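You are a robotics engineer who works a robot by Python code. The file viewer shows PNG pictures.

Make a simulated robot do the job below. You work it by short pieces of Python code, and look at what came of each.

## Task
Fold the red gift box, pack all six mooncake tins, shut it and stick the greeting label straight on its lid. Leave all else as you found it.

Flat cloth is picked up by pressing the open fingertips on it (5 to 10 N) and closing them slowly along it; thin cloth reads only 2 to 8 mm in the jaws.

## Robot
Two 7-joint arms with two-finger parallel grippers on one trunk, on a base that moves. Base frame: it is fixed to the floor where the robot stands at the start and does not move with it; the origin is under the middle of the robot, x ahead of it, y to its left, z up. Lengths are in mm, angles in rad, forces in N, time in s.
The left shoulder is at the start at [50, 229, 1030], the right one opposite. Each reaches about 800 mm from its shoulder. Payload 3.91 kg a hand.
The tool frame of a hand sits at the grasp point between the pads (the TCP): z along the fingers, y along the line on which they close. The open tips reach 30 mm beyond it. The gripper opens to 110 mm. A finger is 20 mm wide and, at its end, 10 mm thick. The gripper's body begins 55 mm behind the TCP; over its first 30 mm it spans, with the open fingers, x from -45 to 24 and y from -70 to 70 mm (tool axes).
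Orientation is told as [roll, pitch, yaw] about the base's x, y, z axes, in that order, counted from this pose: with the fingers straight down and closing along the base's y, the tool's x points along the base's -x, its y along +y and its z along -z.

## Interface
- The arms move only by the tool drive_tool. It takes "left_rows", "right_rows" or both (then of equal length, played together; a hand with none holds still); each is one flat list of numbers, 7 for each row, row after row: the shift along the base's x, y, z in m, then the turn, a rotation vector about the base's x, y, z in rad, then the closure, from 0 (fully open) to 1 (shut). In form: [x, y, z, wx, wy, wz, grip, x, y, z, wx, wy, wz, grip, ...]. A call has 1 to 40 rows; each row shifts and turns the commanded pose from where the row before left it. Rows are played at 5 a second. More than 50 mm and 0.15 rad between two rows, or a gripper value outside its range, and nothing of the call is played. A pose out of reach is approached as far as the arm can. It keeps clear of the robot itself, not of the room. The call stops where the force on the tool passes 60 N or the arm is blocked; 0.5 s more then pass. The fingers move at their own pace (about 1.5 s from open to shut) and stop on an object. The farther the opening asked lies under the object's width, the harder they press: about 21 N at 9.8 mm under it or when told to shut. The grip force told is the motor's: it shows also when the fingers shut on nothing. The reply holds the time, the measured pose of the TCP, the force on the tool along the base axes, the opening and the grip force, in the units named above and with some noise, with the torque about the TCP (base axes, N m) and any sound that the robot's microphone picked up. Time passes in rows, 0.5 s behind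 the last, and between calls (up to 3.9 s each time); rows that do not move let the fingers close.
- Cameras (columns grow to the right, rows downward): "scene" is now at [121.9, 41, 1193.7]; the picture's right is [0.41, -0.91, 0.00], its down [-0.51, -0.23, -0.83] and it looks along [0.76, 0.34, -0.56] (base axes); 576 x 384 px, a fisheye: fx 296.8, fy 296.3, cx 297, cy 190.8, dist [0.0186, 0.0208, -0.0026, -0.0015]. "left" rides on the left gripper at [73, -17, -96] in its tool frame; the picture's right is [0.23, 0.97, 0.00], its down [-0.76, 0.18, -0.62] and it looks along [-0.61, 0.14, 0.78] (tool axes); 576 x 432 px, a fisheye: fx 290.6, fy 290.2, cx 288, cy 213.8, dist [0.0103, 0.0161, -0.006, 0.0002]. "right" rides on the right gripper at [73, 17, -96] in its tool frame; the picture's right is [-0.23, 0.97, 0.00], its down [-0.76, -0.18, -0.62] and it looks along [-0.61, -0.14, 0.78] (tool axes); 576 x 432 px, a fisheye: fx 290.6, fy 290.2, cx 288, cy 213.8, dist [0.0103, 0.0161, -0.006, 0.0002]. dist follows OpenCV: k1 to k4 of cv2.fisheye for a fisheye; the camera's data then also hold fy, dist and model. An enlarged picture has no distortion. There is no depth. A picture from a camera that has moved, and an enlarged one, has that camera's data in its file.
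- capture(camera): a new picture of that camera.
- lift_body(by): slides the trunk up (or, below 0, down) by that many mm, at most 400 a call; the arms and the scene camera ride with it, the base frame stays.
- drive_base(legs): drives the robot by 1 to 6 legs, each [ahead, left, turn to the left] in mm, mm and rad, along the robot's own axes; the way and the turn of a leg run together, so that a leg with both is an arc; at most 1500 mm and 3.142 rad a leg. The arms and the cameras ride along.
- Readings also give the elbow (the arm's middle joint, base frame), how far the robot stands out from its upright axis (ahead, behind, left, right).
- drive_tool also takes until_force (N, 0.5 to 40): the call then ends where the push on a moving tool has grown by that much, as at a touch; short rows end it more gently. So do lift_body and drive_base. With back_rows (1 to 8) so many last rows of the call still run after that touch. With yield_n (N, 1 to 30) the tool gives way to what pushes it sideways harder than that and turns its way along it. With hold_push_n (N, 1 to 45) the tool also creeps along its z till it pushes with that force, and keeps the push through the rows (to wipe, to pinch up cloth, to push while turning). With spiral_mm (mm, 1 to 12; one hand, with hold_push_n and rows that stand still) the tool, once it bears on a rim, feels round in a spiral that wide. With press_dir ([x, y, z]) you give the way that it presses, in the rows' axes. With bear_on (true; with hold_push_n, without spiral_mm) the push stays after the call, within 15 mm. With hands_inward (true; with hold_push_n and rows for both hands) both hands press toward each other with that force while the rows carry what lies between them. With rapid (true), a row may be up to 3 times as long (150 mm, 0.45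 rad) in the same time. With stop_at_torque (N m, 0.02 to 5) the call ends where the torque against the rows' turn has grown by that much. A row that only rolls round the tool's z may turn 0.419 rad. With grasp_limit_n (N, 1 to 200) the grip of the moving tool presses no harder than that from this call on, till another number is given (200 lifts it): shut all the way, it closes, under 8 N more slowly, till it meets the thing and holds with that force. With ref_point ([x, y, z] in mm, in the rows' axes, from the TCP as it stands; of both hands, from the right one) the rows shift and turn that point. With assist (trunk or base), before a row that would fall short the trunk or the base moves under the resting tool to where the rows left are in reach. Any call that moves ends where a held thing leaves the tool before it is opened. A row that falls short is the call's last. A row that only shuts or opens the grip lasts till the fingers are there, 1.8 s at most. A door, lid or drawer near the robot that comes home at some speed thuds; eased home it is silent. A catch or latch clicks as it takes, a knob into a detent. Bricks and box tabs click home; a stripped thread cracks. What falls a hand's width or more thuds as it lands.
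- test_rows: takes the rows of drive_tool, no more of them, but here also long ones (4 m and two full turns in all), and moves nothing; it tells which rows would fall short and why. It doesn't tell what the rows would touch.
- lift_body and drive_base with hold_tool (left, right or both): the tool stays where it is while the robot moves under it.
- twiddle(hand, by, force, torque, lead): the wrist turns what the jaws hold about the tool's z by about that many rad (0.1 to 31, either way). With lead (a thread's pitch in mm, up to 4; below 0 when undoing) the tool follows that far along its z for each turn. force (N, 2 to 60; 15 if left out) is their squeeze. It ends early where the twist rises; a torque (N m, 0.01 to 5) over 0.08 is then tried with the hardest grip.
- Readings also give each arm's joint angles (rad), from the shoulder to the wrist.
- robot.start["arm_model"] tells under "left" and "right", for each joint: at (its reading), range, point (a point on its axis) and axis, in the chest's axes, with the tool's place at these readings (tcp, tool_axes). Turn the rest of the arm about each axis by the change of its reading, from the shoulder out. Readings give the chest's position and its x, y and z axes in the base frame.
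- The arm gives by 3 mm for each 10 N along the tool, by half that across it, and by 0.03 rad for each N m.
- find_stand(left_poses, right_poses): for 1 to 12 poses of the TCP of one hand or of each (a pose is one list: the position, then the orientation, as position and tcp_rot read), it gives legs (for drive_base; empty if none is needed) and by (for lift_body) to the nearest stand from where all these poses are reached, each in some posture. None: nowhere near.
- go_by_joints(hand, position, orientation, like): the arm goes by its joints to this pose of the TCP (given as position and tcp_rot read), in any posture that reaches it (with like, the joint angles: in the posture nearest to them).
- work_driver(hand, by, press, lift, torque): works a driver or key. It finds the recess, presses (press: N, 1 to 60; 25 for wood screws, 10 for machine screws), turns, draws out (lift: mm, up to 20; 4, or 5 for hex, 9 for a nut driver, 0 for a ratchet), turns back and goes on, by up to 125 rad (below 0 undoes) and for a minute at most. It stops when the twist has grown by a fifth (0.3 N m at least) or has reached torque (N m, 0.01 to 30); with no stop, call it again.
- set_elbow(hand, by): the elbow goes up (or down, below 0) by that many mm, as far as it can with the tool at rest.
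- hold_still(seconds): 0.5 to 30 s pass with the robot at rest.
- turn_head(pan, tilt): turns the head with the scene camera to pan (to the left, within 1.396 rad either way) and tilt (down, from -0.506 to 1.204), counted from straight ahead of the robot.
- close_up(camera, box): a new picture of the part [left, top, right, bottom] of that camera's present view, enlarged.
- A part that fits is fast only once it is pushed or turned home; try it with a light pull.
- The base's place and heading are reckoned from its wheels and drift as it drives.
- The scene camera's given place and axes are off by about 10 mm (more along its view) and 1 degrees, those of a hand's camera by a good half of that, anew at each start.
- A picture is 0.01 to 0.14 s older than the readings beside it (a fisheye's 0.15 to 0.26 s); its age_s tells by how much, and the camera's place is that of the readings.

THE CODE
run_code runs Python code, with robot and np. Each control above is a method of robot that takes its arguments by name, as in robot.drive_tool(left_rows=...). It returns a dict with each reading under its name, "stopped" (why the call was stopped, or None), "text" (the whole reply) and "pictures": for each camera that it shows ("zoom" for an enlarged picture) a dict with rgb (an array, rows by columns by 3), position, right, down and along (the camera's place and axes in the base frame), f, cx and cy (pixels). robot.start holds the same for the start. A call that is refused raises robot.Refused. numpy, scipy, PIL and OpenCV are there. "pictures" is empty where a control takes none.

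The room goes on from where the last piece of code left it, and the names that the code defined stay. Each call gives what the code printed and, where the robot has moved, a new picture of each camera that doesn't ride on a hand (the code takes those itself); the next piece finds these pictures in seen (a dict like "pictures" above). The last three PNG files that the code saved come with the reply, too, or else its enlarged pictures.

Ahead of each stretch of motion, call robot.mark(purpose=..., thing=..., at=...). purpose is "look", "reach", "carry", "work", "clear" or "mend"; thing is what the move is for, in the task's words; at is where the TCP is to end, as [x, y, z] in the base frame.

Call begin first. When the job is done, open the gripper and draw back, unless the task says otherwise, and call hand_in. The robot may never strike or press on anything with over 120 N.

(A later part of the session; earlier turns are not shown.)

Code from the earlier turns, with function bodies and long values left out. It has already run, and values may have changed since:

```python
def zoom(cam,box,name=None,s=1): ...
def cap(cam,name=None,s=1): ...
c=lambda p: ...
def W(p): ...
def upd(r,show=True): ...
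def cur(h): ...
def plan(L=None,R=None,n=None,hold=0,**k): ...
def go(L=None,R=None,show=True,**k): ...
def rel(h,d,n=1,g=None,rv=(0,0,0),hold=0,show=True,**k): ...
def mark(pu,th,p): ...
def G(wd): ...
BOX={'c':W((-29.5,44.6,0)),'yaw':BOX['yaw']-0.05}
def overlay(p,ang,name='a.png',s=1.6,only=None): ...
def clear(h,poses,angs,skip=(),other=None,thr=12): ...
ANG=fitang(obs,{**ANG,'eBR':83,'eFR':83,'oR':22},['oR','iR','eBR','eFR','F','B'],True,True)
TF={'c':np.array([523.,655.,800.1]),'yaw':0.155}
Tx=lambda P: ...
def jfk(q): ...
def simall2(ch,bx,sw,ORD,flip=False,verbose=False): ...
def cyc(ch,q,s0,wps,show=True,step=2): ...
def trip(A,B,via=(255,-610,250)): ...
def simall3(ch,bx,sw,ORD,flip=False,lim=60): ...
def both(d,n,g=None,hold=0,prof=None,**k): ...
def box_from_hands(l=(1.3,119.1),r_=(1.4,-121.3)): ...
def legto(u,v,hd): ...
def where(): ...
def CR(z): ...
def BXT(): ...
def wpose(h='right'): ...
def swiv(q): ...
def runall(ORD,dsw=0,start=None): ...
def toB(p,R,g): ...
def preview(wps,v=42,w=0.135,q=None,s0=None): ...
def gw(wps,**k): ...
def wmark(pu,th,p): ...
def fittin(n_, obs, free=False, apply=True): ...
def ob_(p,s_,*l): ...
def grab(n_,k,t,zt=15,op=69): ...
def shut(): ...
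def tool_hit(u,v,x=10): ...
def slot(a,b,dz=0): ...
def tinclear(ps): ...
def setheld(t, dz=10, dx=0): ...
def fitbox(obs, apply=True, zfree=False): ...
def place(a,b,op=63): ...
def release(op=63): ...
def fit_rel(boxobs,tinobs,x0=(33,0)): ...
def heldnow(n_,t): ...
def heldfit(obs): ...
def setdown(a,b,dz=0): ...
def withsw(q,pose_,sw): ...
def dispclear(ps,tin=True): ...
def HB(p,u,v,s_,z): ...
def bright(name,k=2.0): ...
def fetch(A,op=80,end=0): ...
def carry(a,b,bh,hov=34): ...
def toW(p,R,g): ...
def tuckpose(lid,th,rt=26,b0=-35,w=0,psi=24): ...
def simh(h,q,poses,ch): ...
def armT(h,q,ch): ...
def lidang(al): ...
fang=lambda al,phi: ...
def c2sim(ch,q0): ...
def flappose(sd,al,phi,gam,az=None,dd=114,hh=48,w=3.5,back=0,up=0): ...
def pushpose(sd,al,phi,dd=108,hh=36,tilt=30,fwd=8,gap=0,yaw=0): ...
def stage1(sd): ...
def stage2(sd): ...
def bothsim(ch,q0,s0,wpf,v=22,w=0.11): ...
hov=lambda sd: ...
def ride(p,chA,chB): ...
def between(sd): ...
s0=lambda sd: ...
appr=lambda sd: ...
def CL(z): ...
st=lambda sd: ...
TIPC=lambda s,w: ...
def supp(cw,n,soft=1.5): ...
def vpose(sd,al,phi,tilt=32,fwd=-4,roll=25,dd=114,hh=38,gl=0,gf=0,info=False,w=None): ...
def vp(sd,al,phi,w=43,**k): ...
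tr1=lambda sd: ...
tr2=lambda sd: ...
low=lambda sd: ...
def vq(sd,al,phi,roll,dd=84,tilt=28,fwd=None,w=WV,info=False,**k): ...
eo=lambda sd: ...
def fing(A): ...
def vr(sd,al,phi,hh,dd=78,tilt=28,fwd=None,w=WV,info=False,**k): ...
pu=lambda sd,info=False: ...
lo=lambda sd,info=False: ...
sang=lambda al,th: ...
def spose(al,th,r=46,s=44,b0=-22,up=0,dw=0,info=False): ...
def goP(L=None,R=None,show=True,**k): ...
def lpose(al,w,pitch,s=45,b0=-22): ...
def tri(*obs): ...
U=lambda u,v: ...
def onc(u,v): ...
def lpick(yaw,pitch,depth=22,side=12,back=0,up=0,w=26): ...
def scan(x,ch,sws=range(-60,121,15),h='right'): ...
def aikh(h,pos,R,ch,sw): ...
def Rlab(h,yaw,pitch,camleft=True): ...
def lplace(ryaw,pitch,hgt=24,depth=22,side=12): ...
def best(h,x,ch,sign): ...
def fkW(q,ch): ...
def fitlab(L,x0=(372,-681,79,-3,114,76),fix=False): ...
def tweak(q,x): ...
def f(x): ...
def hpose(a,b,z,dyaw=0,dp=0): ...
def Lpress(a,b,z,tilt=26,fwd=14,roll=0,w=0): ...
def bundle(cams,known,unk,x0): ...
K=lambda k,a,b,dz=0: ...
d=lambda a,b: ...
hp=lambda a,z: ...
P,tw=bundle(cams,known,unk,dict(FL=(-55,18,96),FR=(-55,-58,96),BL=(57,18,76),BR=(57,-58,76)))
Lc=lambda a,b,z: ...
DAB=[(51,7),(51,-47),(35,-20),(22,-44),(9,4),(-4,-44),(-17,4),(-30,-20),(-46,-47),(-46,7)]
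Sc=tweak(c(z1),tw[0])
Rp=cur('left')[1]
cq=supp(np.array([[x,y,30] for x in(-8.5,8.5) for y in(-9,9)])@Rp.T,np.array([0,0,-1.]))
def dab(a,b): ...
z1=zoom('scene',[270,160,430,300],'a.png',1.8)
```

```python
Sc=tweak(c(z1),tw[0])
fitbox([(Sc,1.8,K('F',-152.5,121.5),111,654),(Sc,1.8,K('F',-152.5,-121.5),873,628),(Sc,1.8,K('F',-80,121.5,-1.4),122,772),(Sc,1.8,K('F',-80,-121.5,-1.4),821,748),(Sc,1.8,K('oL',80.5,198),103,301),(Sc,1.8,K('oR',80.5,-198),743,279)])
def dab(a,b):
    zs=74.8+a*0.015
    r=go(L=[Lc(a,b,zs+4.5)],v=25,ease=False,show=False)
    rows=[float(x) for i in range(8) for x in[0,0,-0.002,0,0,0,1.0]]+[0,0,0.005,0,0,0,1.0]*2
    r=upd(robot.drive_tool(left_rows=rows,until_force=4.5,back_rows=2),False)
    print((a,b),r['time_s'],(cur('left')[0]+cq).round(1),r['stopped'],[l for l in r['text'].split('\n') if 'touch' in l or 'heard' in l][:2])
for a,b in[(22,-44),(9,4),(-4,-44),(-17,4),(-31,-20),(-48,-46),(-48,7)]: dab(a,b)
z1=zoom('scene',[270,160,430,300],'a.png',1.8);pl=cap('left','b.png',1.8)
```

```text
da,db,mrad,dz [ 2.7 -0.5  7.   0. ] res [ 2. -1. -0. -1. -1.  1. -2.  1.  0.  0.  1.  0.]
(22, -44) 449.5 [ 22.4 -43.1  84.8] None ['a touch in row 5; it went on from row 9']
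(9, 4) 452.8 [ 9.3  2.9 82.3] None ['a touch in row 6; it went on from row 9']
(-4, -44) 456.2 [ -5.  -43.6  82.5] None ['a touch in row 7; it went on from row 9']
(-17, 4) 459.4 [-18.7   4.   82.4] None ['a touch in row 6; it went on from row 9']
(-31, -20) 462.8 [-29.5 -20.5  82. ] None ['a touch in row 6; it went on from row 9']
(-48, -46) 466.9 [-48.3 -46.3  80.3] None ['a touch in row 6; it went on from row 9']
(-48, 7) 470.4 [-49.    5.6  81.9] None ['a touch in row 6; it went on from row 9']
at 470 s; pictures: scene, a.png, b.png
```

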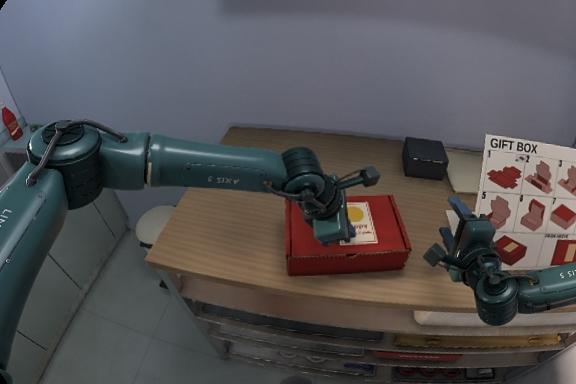

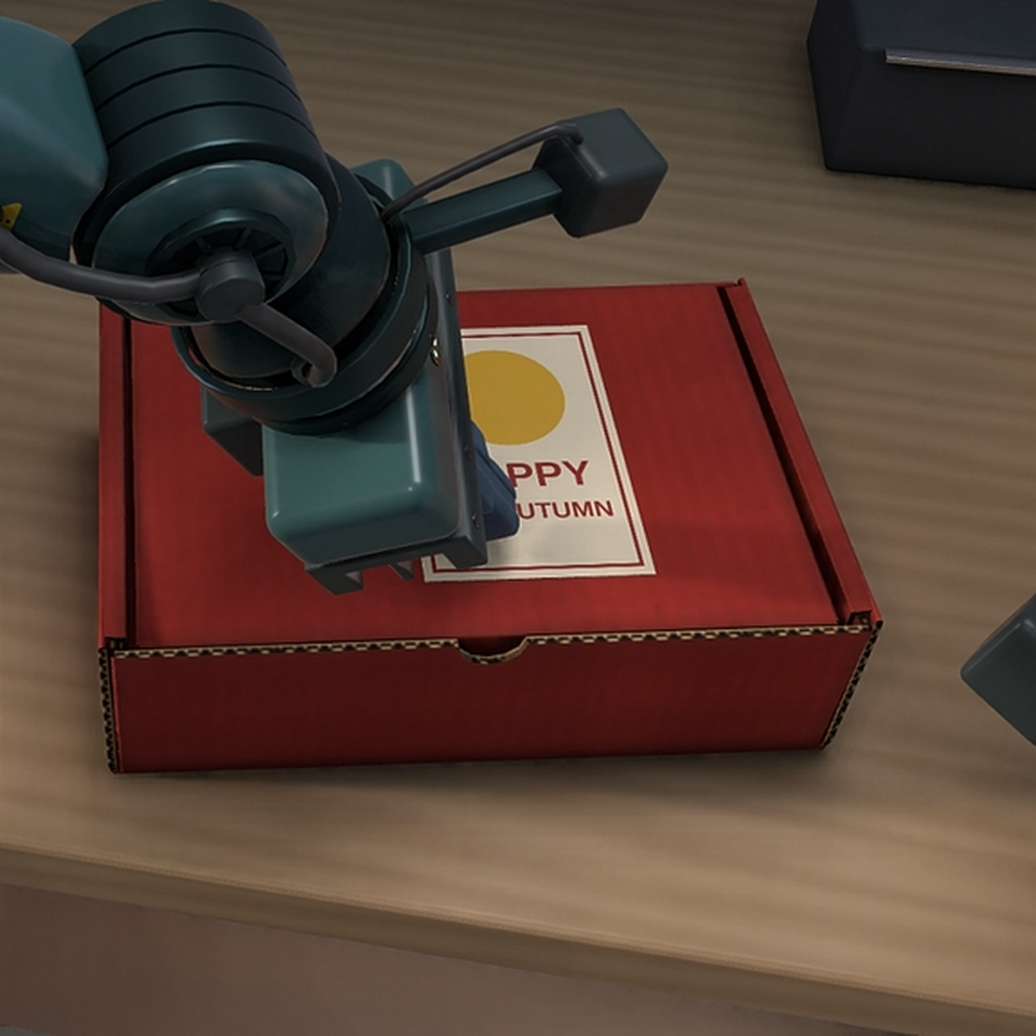

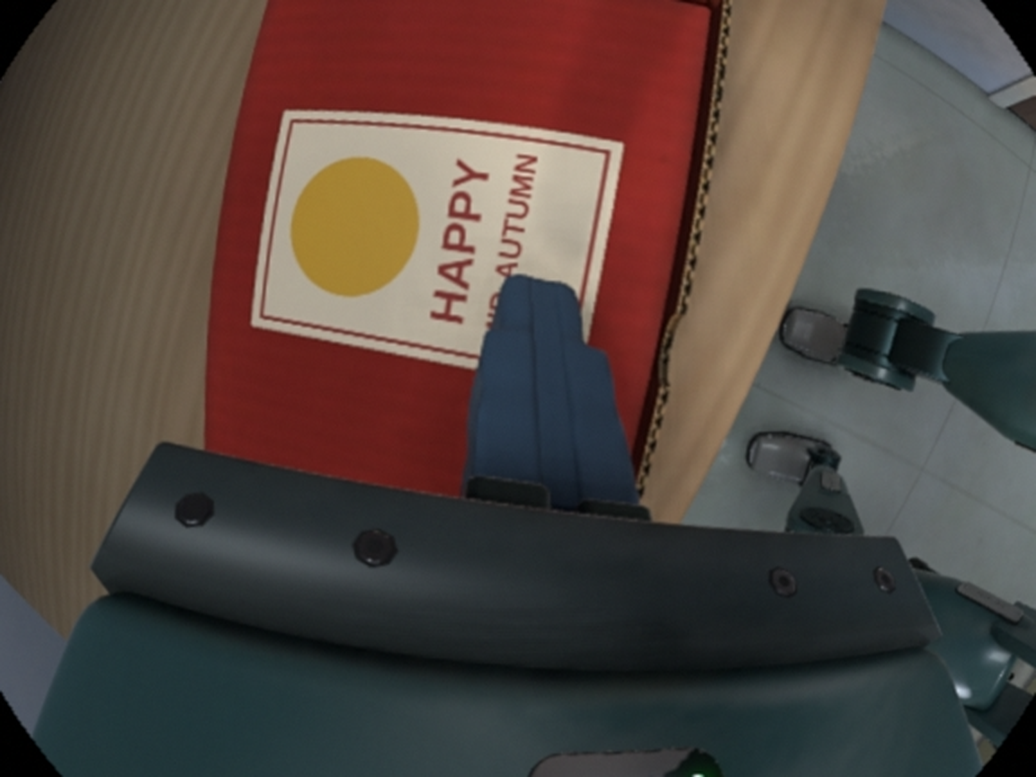

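```python
za=zoom('scene',[345,195,390,250],'a.png',1.8);bright('a.png',1.4)
zb=zoom('left',[130,50,360,220],'b.png',1.8);pr=cap('right','c.png',1.6)
```

```text
at 470 s; pictures: a.png, b.png, c.png
```

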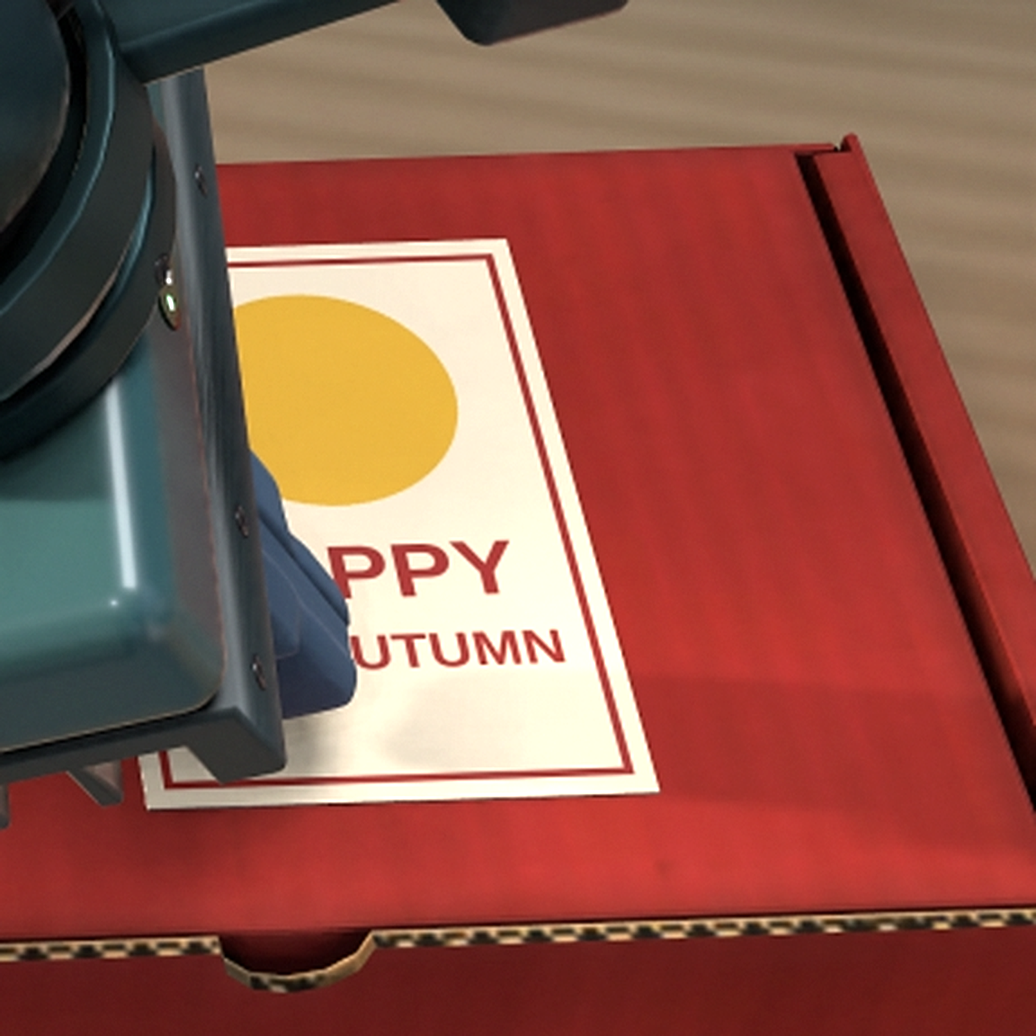

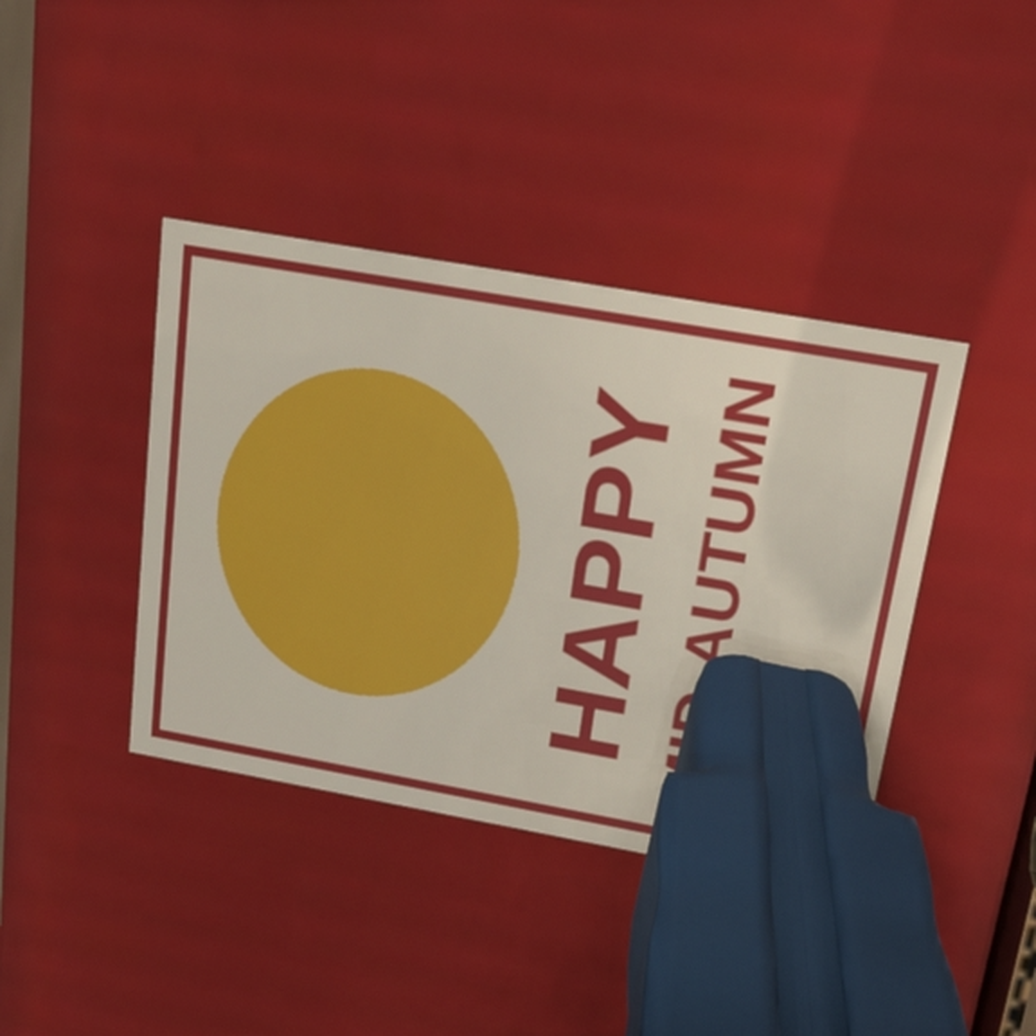

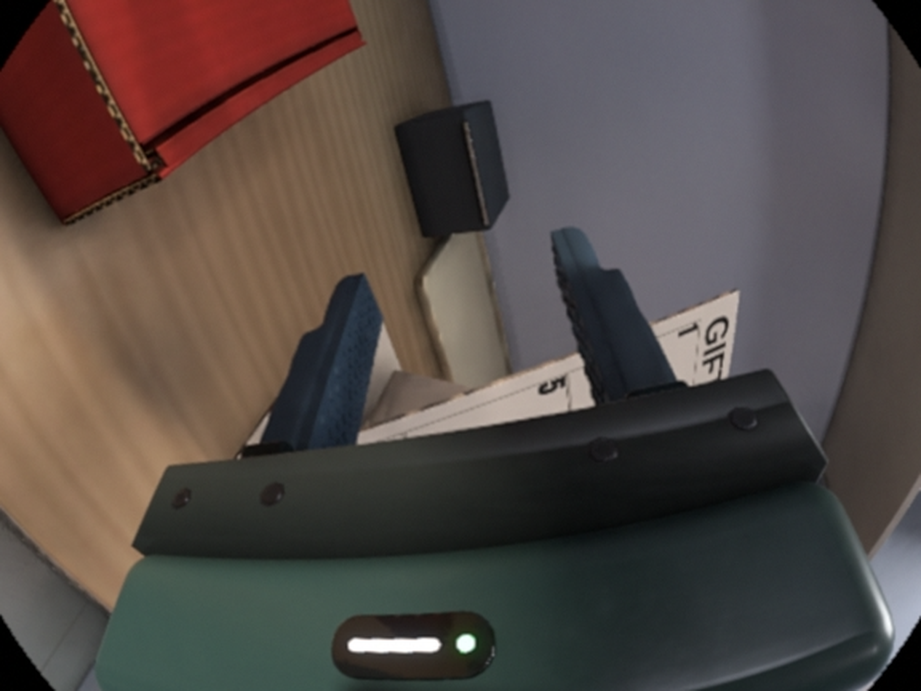

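```python
pL,RL_,_=cur('left');pR,RR_,_=cur('right')
Lw=[(pL+[-10,35,70],RL_,G(40)),(pL+[-45,215,150],RL_,0.0)];Rw=[(pR+[0,-10,60],RR_,0.0)]
rows,ps=plan(Lw,Rw,v=36);txt=robot.test_rows(**rows)['text'];print(txt);dispclear([toW(*x) for x in ps['right']],False);clear('left',ps['left'],ANG,thr=5,other=ps['right'])
if 'every row' in txt:
    mark('clear','gift box',Lw[-1][0])
    r=go(L=Lw,R=Rw,v=36)
    z1=zoom('scene',[270,160,430,300],'a.png',1.8)
    Sc=tweak(c(z1),tw[0]);overlay(Sc,ANG,'b.png',1.8,only=['F','lid','sL','sR'])
```

```text
every row is in reach
hand-dispenser 259@0 hand-card 79@0
   clear
t 472.6 stopped: None
  left tcp [-91.1 228.8 263.5] tip [-84.6 215.2 237.5] z [ 0.22 -0.45 -0.87] F [ 0.3 -1.3  0. ] w 109.5 gF 0.1 q [ 1.88  0.92 -1.81  2.01 -1.37  0.98 -0.57] elb [-294.  571.  445.]
  right tcp [ -82.  -196.8  207.7] tip [ -53.1 -199.6  200.3] z [ 0.96 -0.09 -0.25] F [ 0.8 -0.2  0.4] w 109.8 gF 0.0 q [ 1.62  1.29 -2.2   2.35 -0.31 -1.16 -2.8 ] elb [-400. -419.  378.]
  > left joints allow a turn about the tool's z of: [2.443, -3.84]
  > right joints allow a turn about the tool's z of: [5.934, -0.349]
  > stops so far: 1
at 473 s; pictures: scene, a.png, b.png
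```

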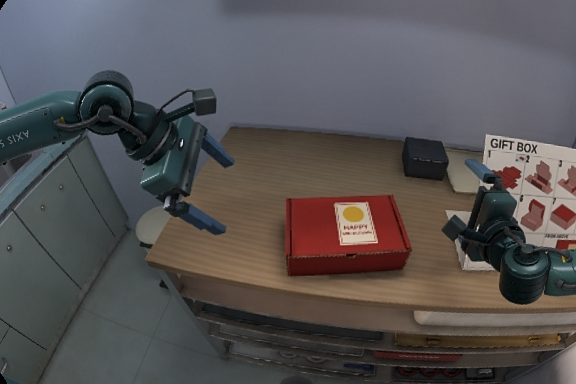

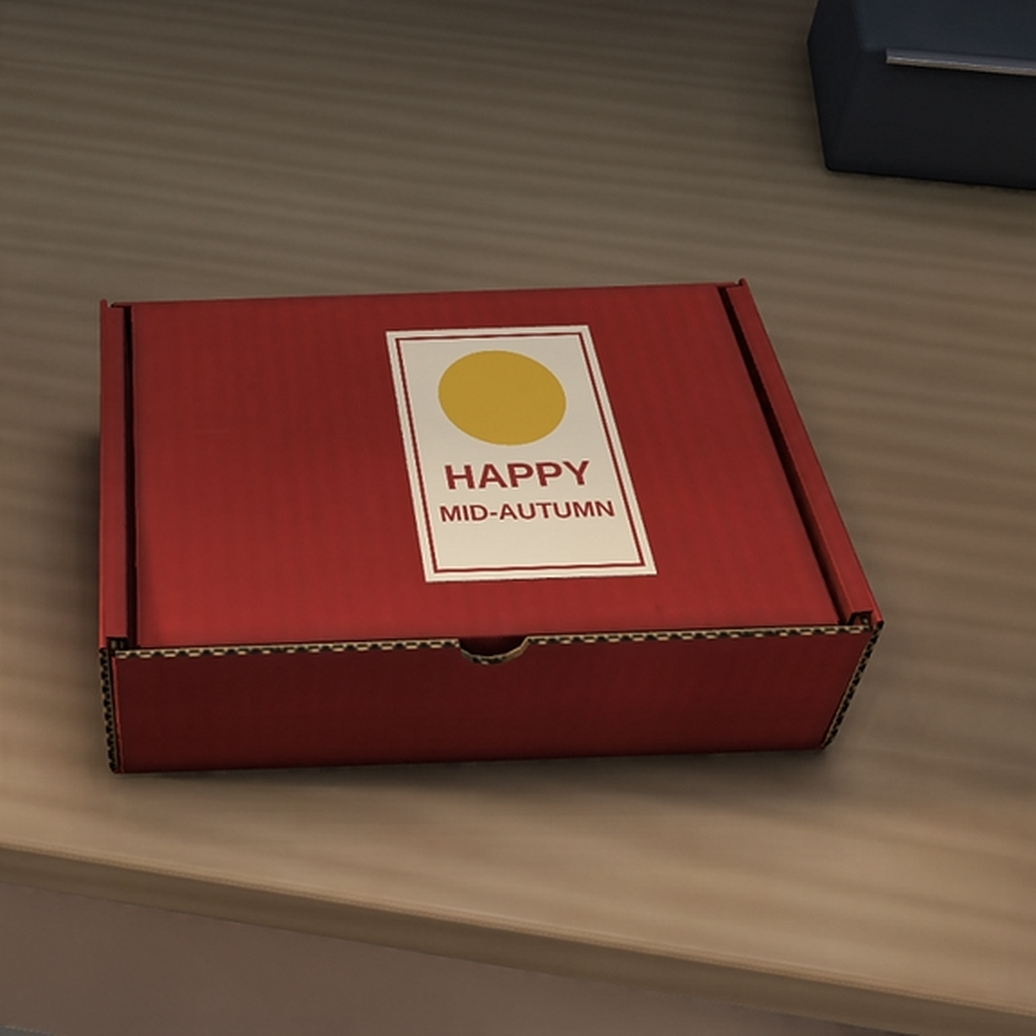

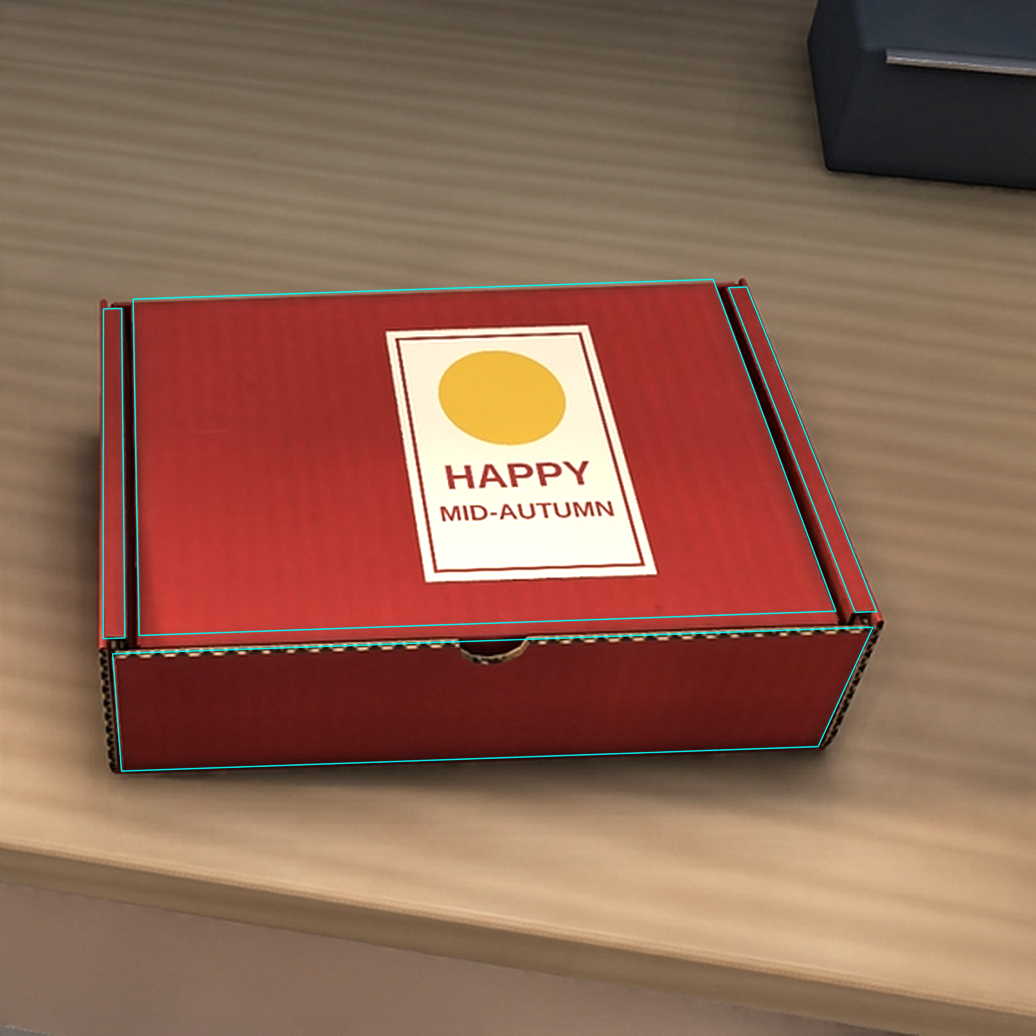

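```python
C4=[HB(Sc,u,v,1.8,z) for u,v,z in((426,582,73.5),(656,574,73.5),(587,325,75.5),(386,331,75.5))]
print(np.round(C4,1),'centre',np.mean(C4,0).round(1))
print('edge angles',[round(np.degrees(np.arctan2(*(C4[j]-C4[i])[1::-1])),1) for i,j in((0,3),(1,2),(1,0),(2,3))])
print('box corners from the table edge',[Tx(W((-81,s*126,0)))[0].round(0) for s in(1,-1)])
z2=zoom('scene',[380,110,576,300],'a.png',1.6)
```

```text
[[-57.8  17.9  73.5]
 [-57.8 -58.1  73.5]
 [ 57.7 -58.9  75.5]
 [ 58.2  17.2  75.5]] centre [  0.1 -20.5  74.5]
edge angles [np.float64(-0.3), np.float64(-0.4), np.float64(90.0), np.float64(89.7)]
box corners from the table edge [np.float64(53.0), np.float64(94.0)]
at 473 s; pictures: a.png
```

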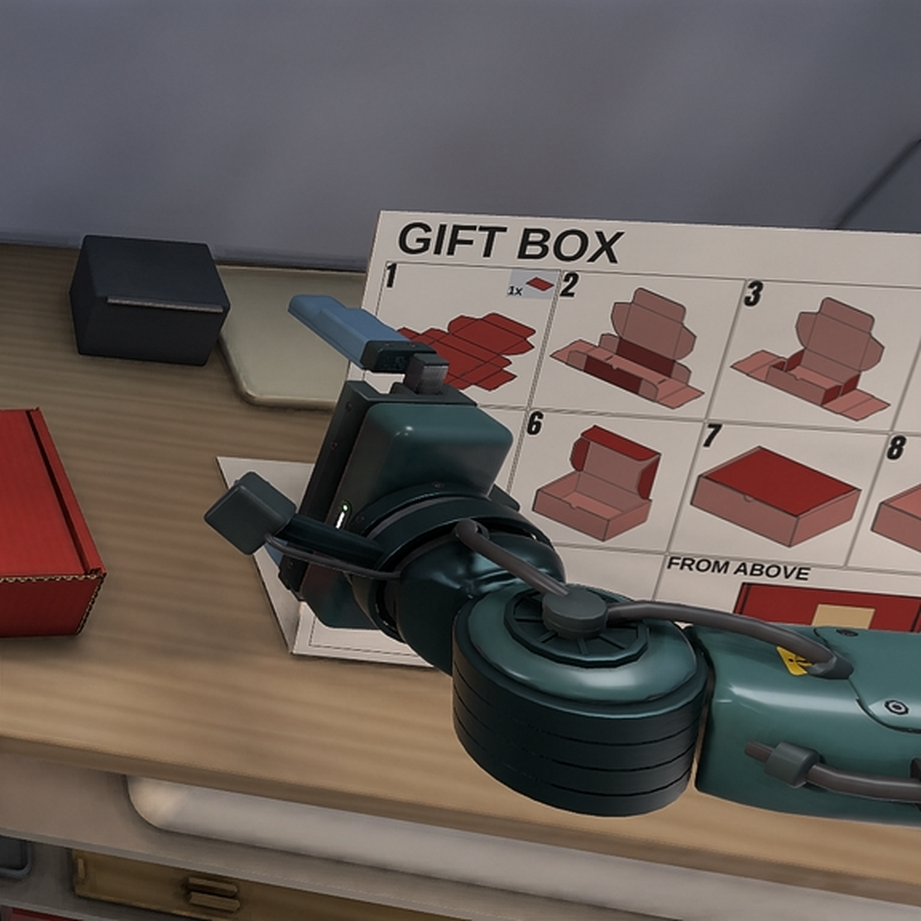

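Request:
hand_in()

```text
Handed in.
```

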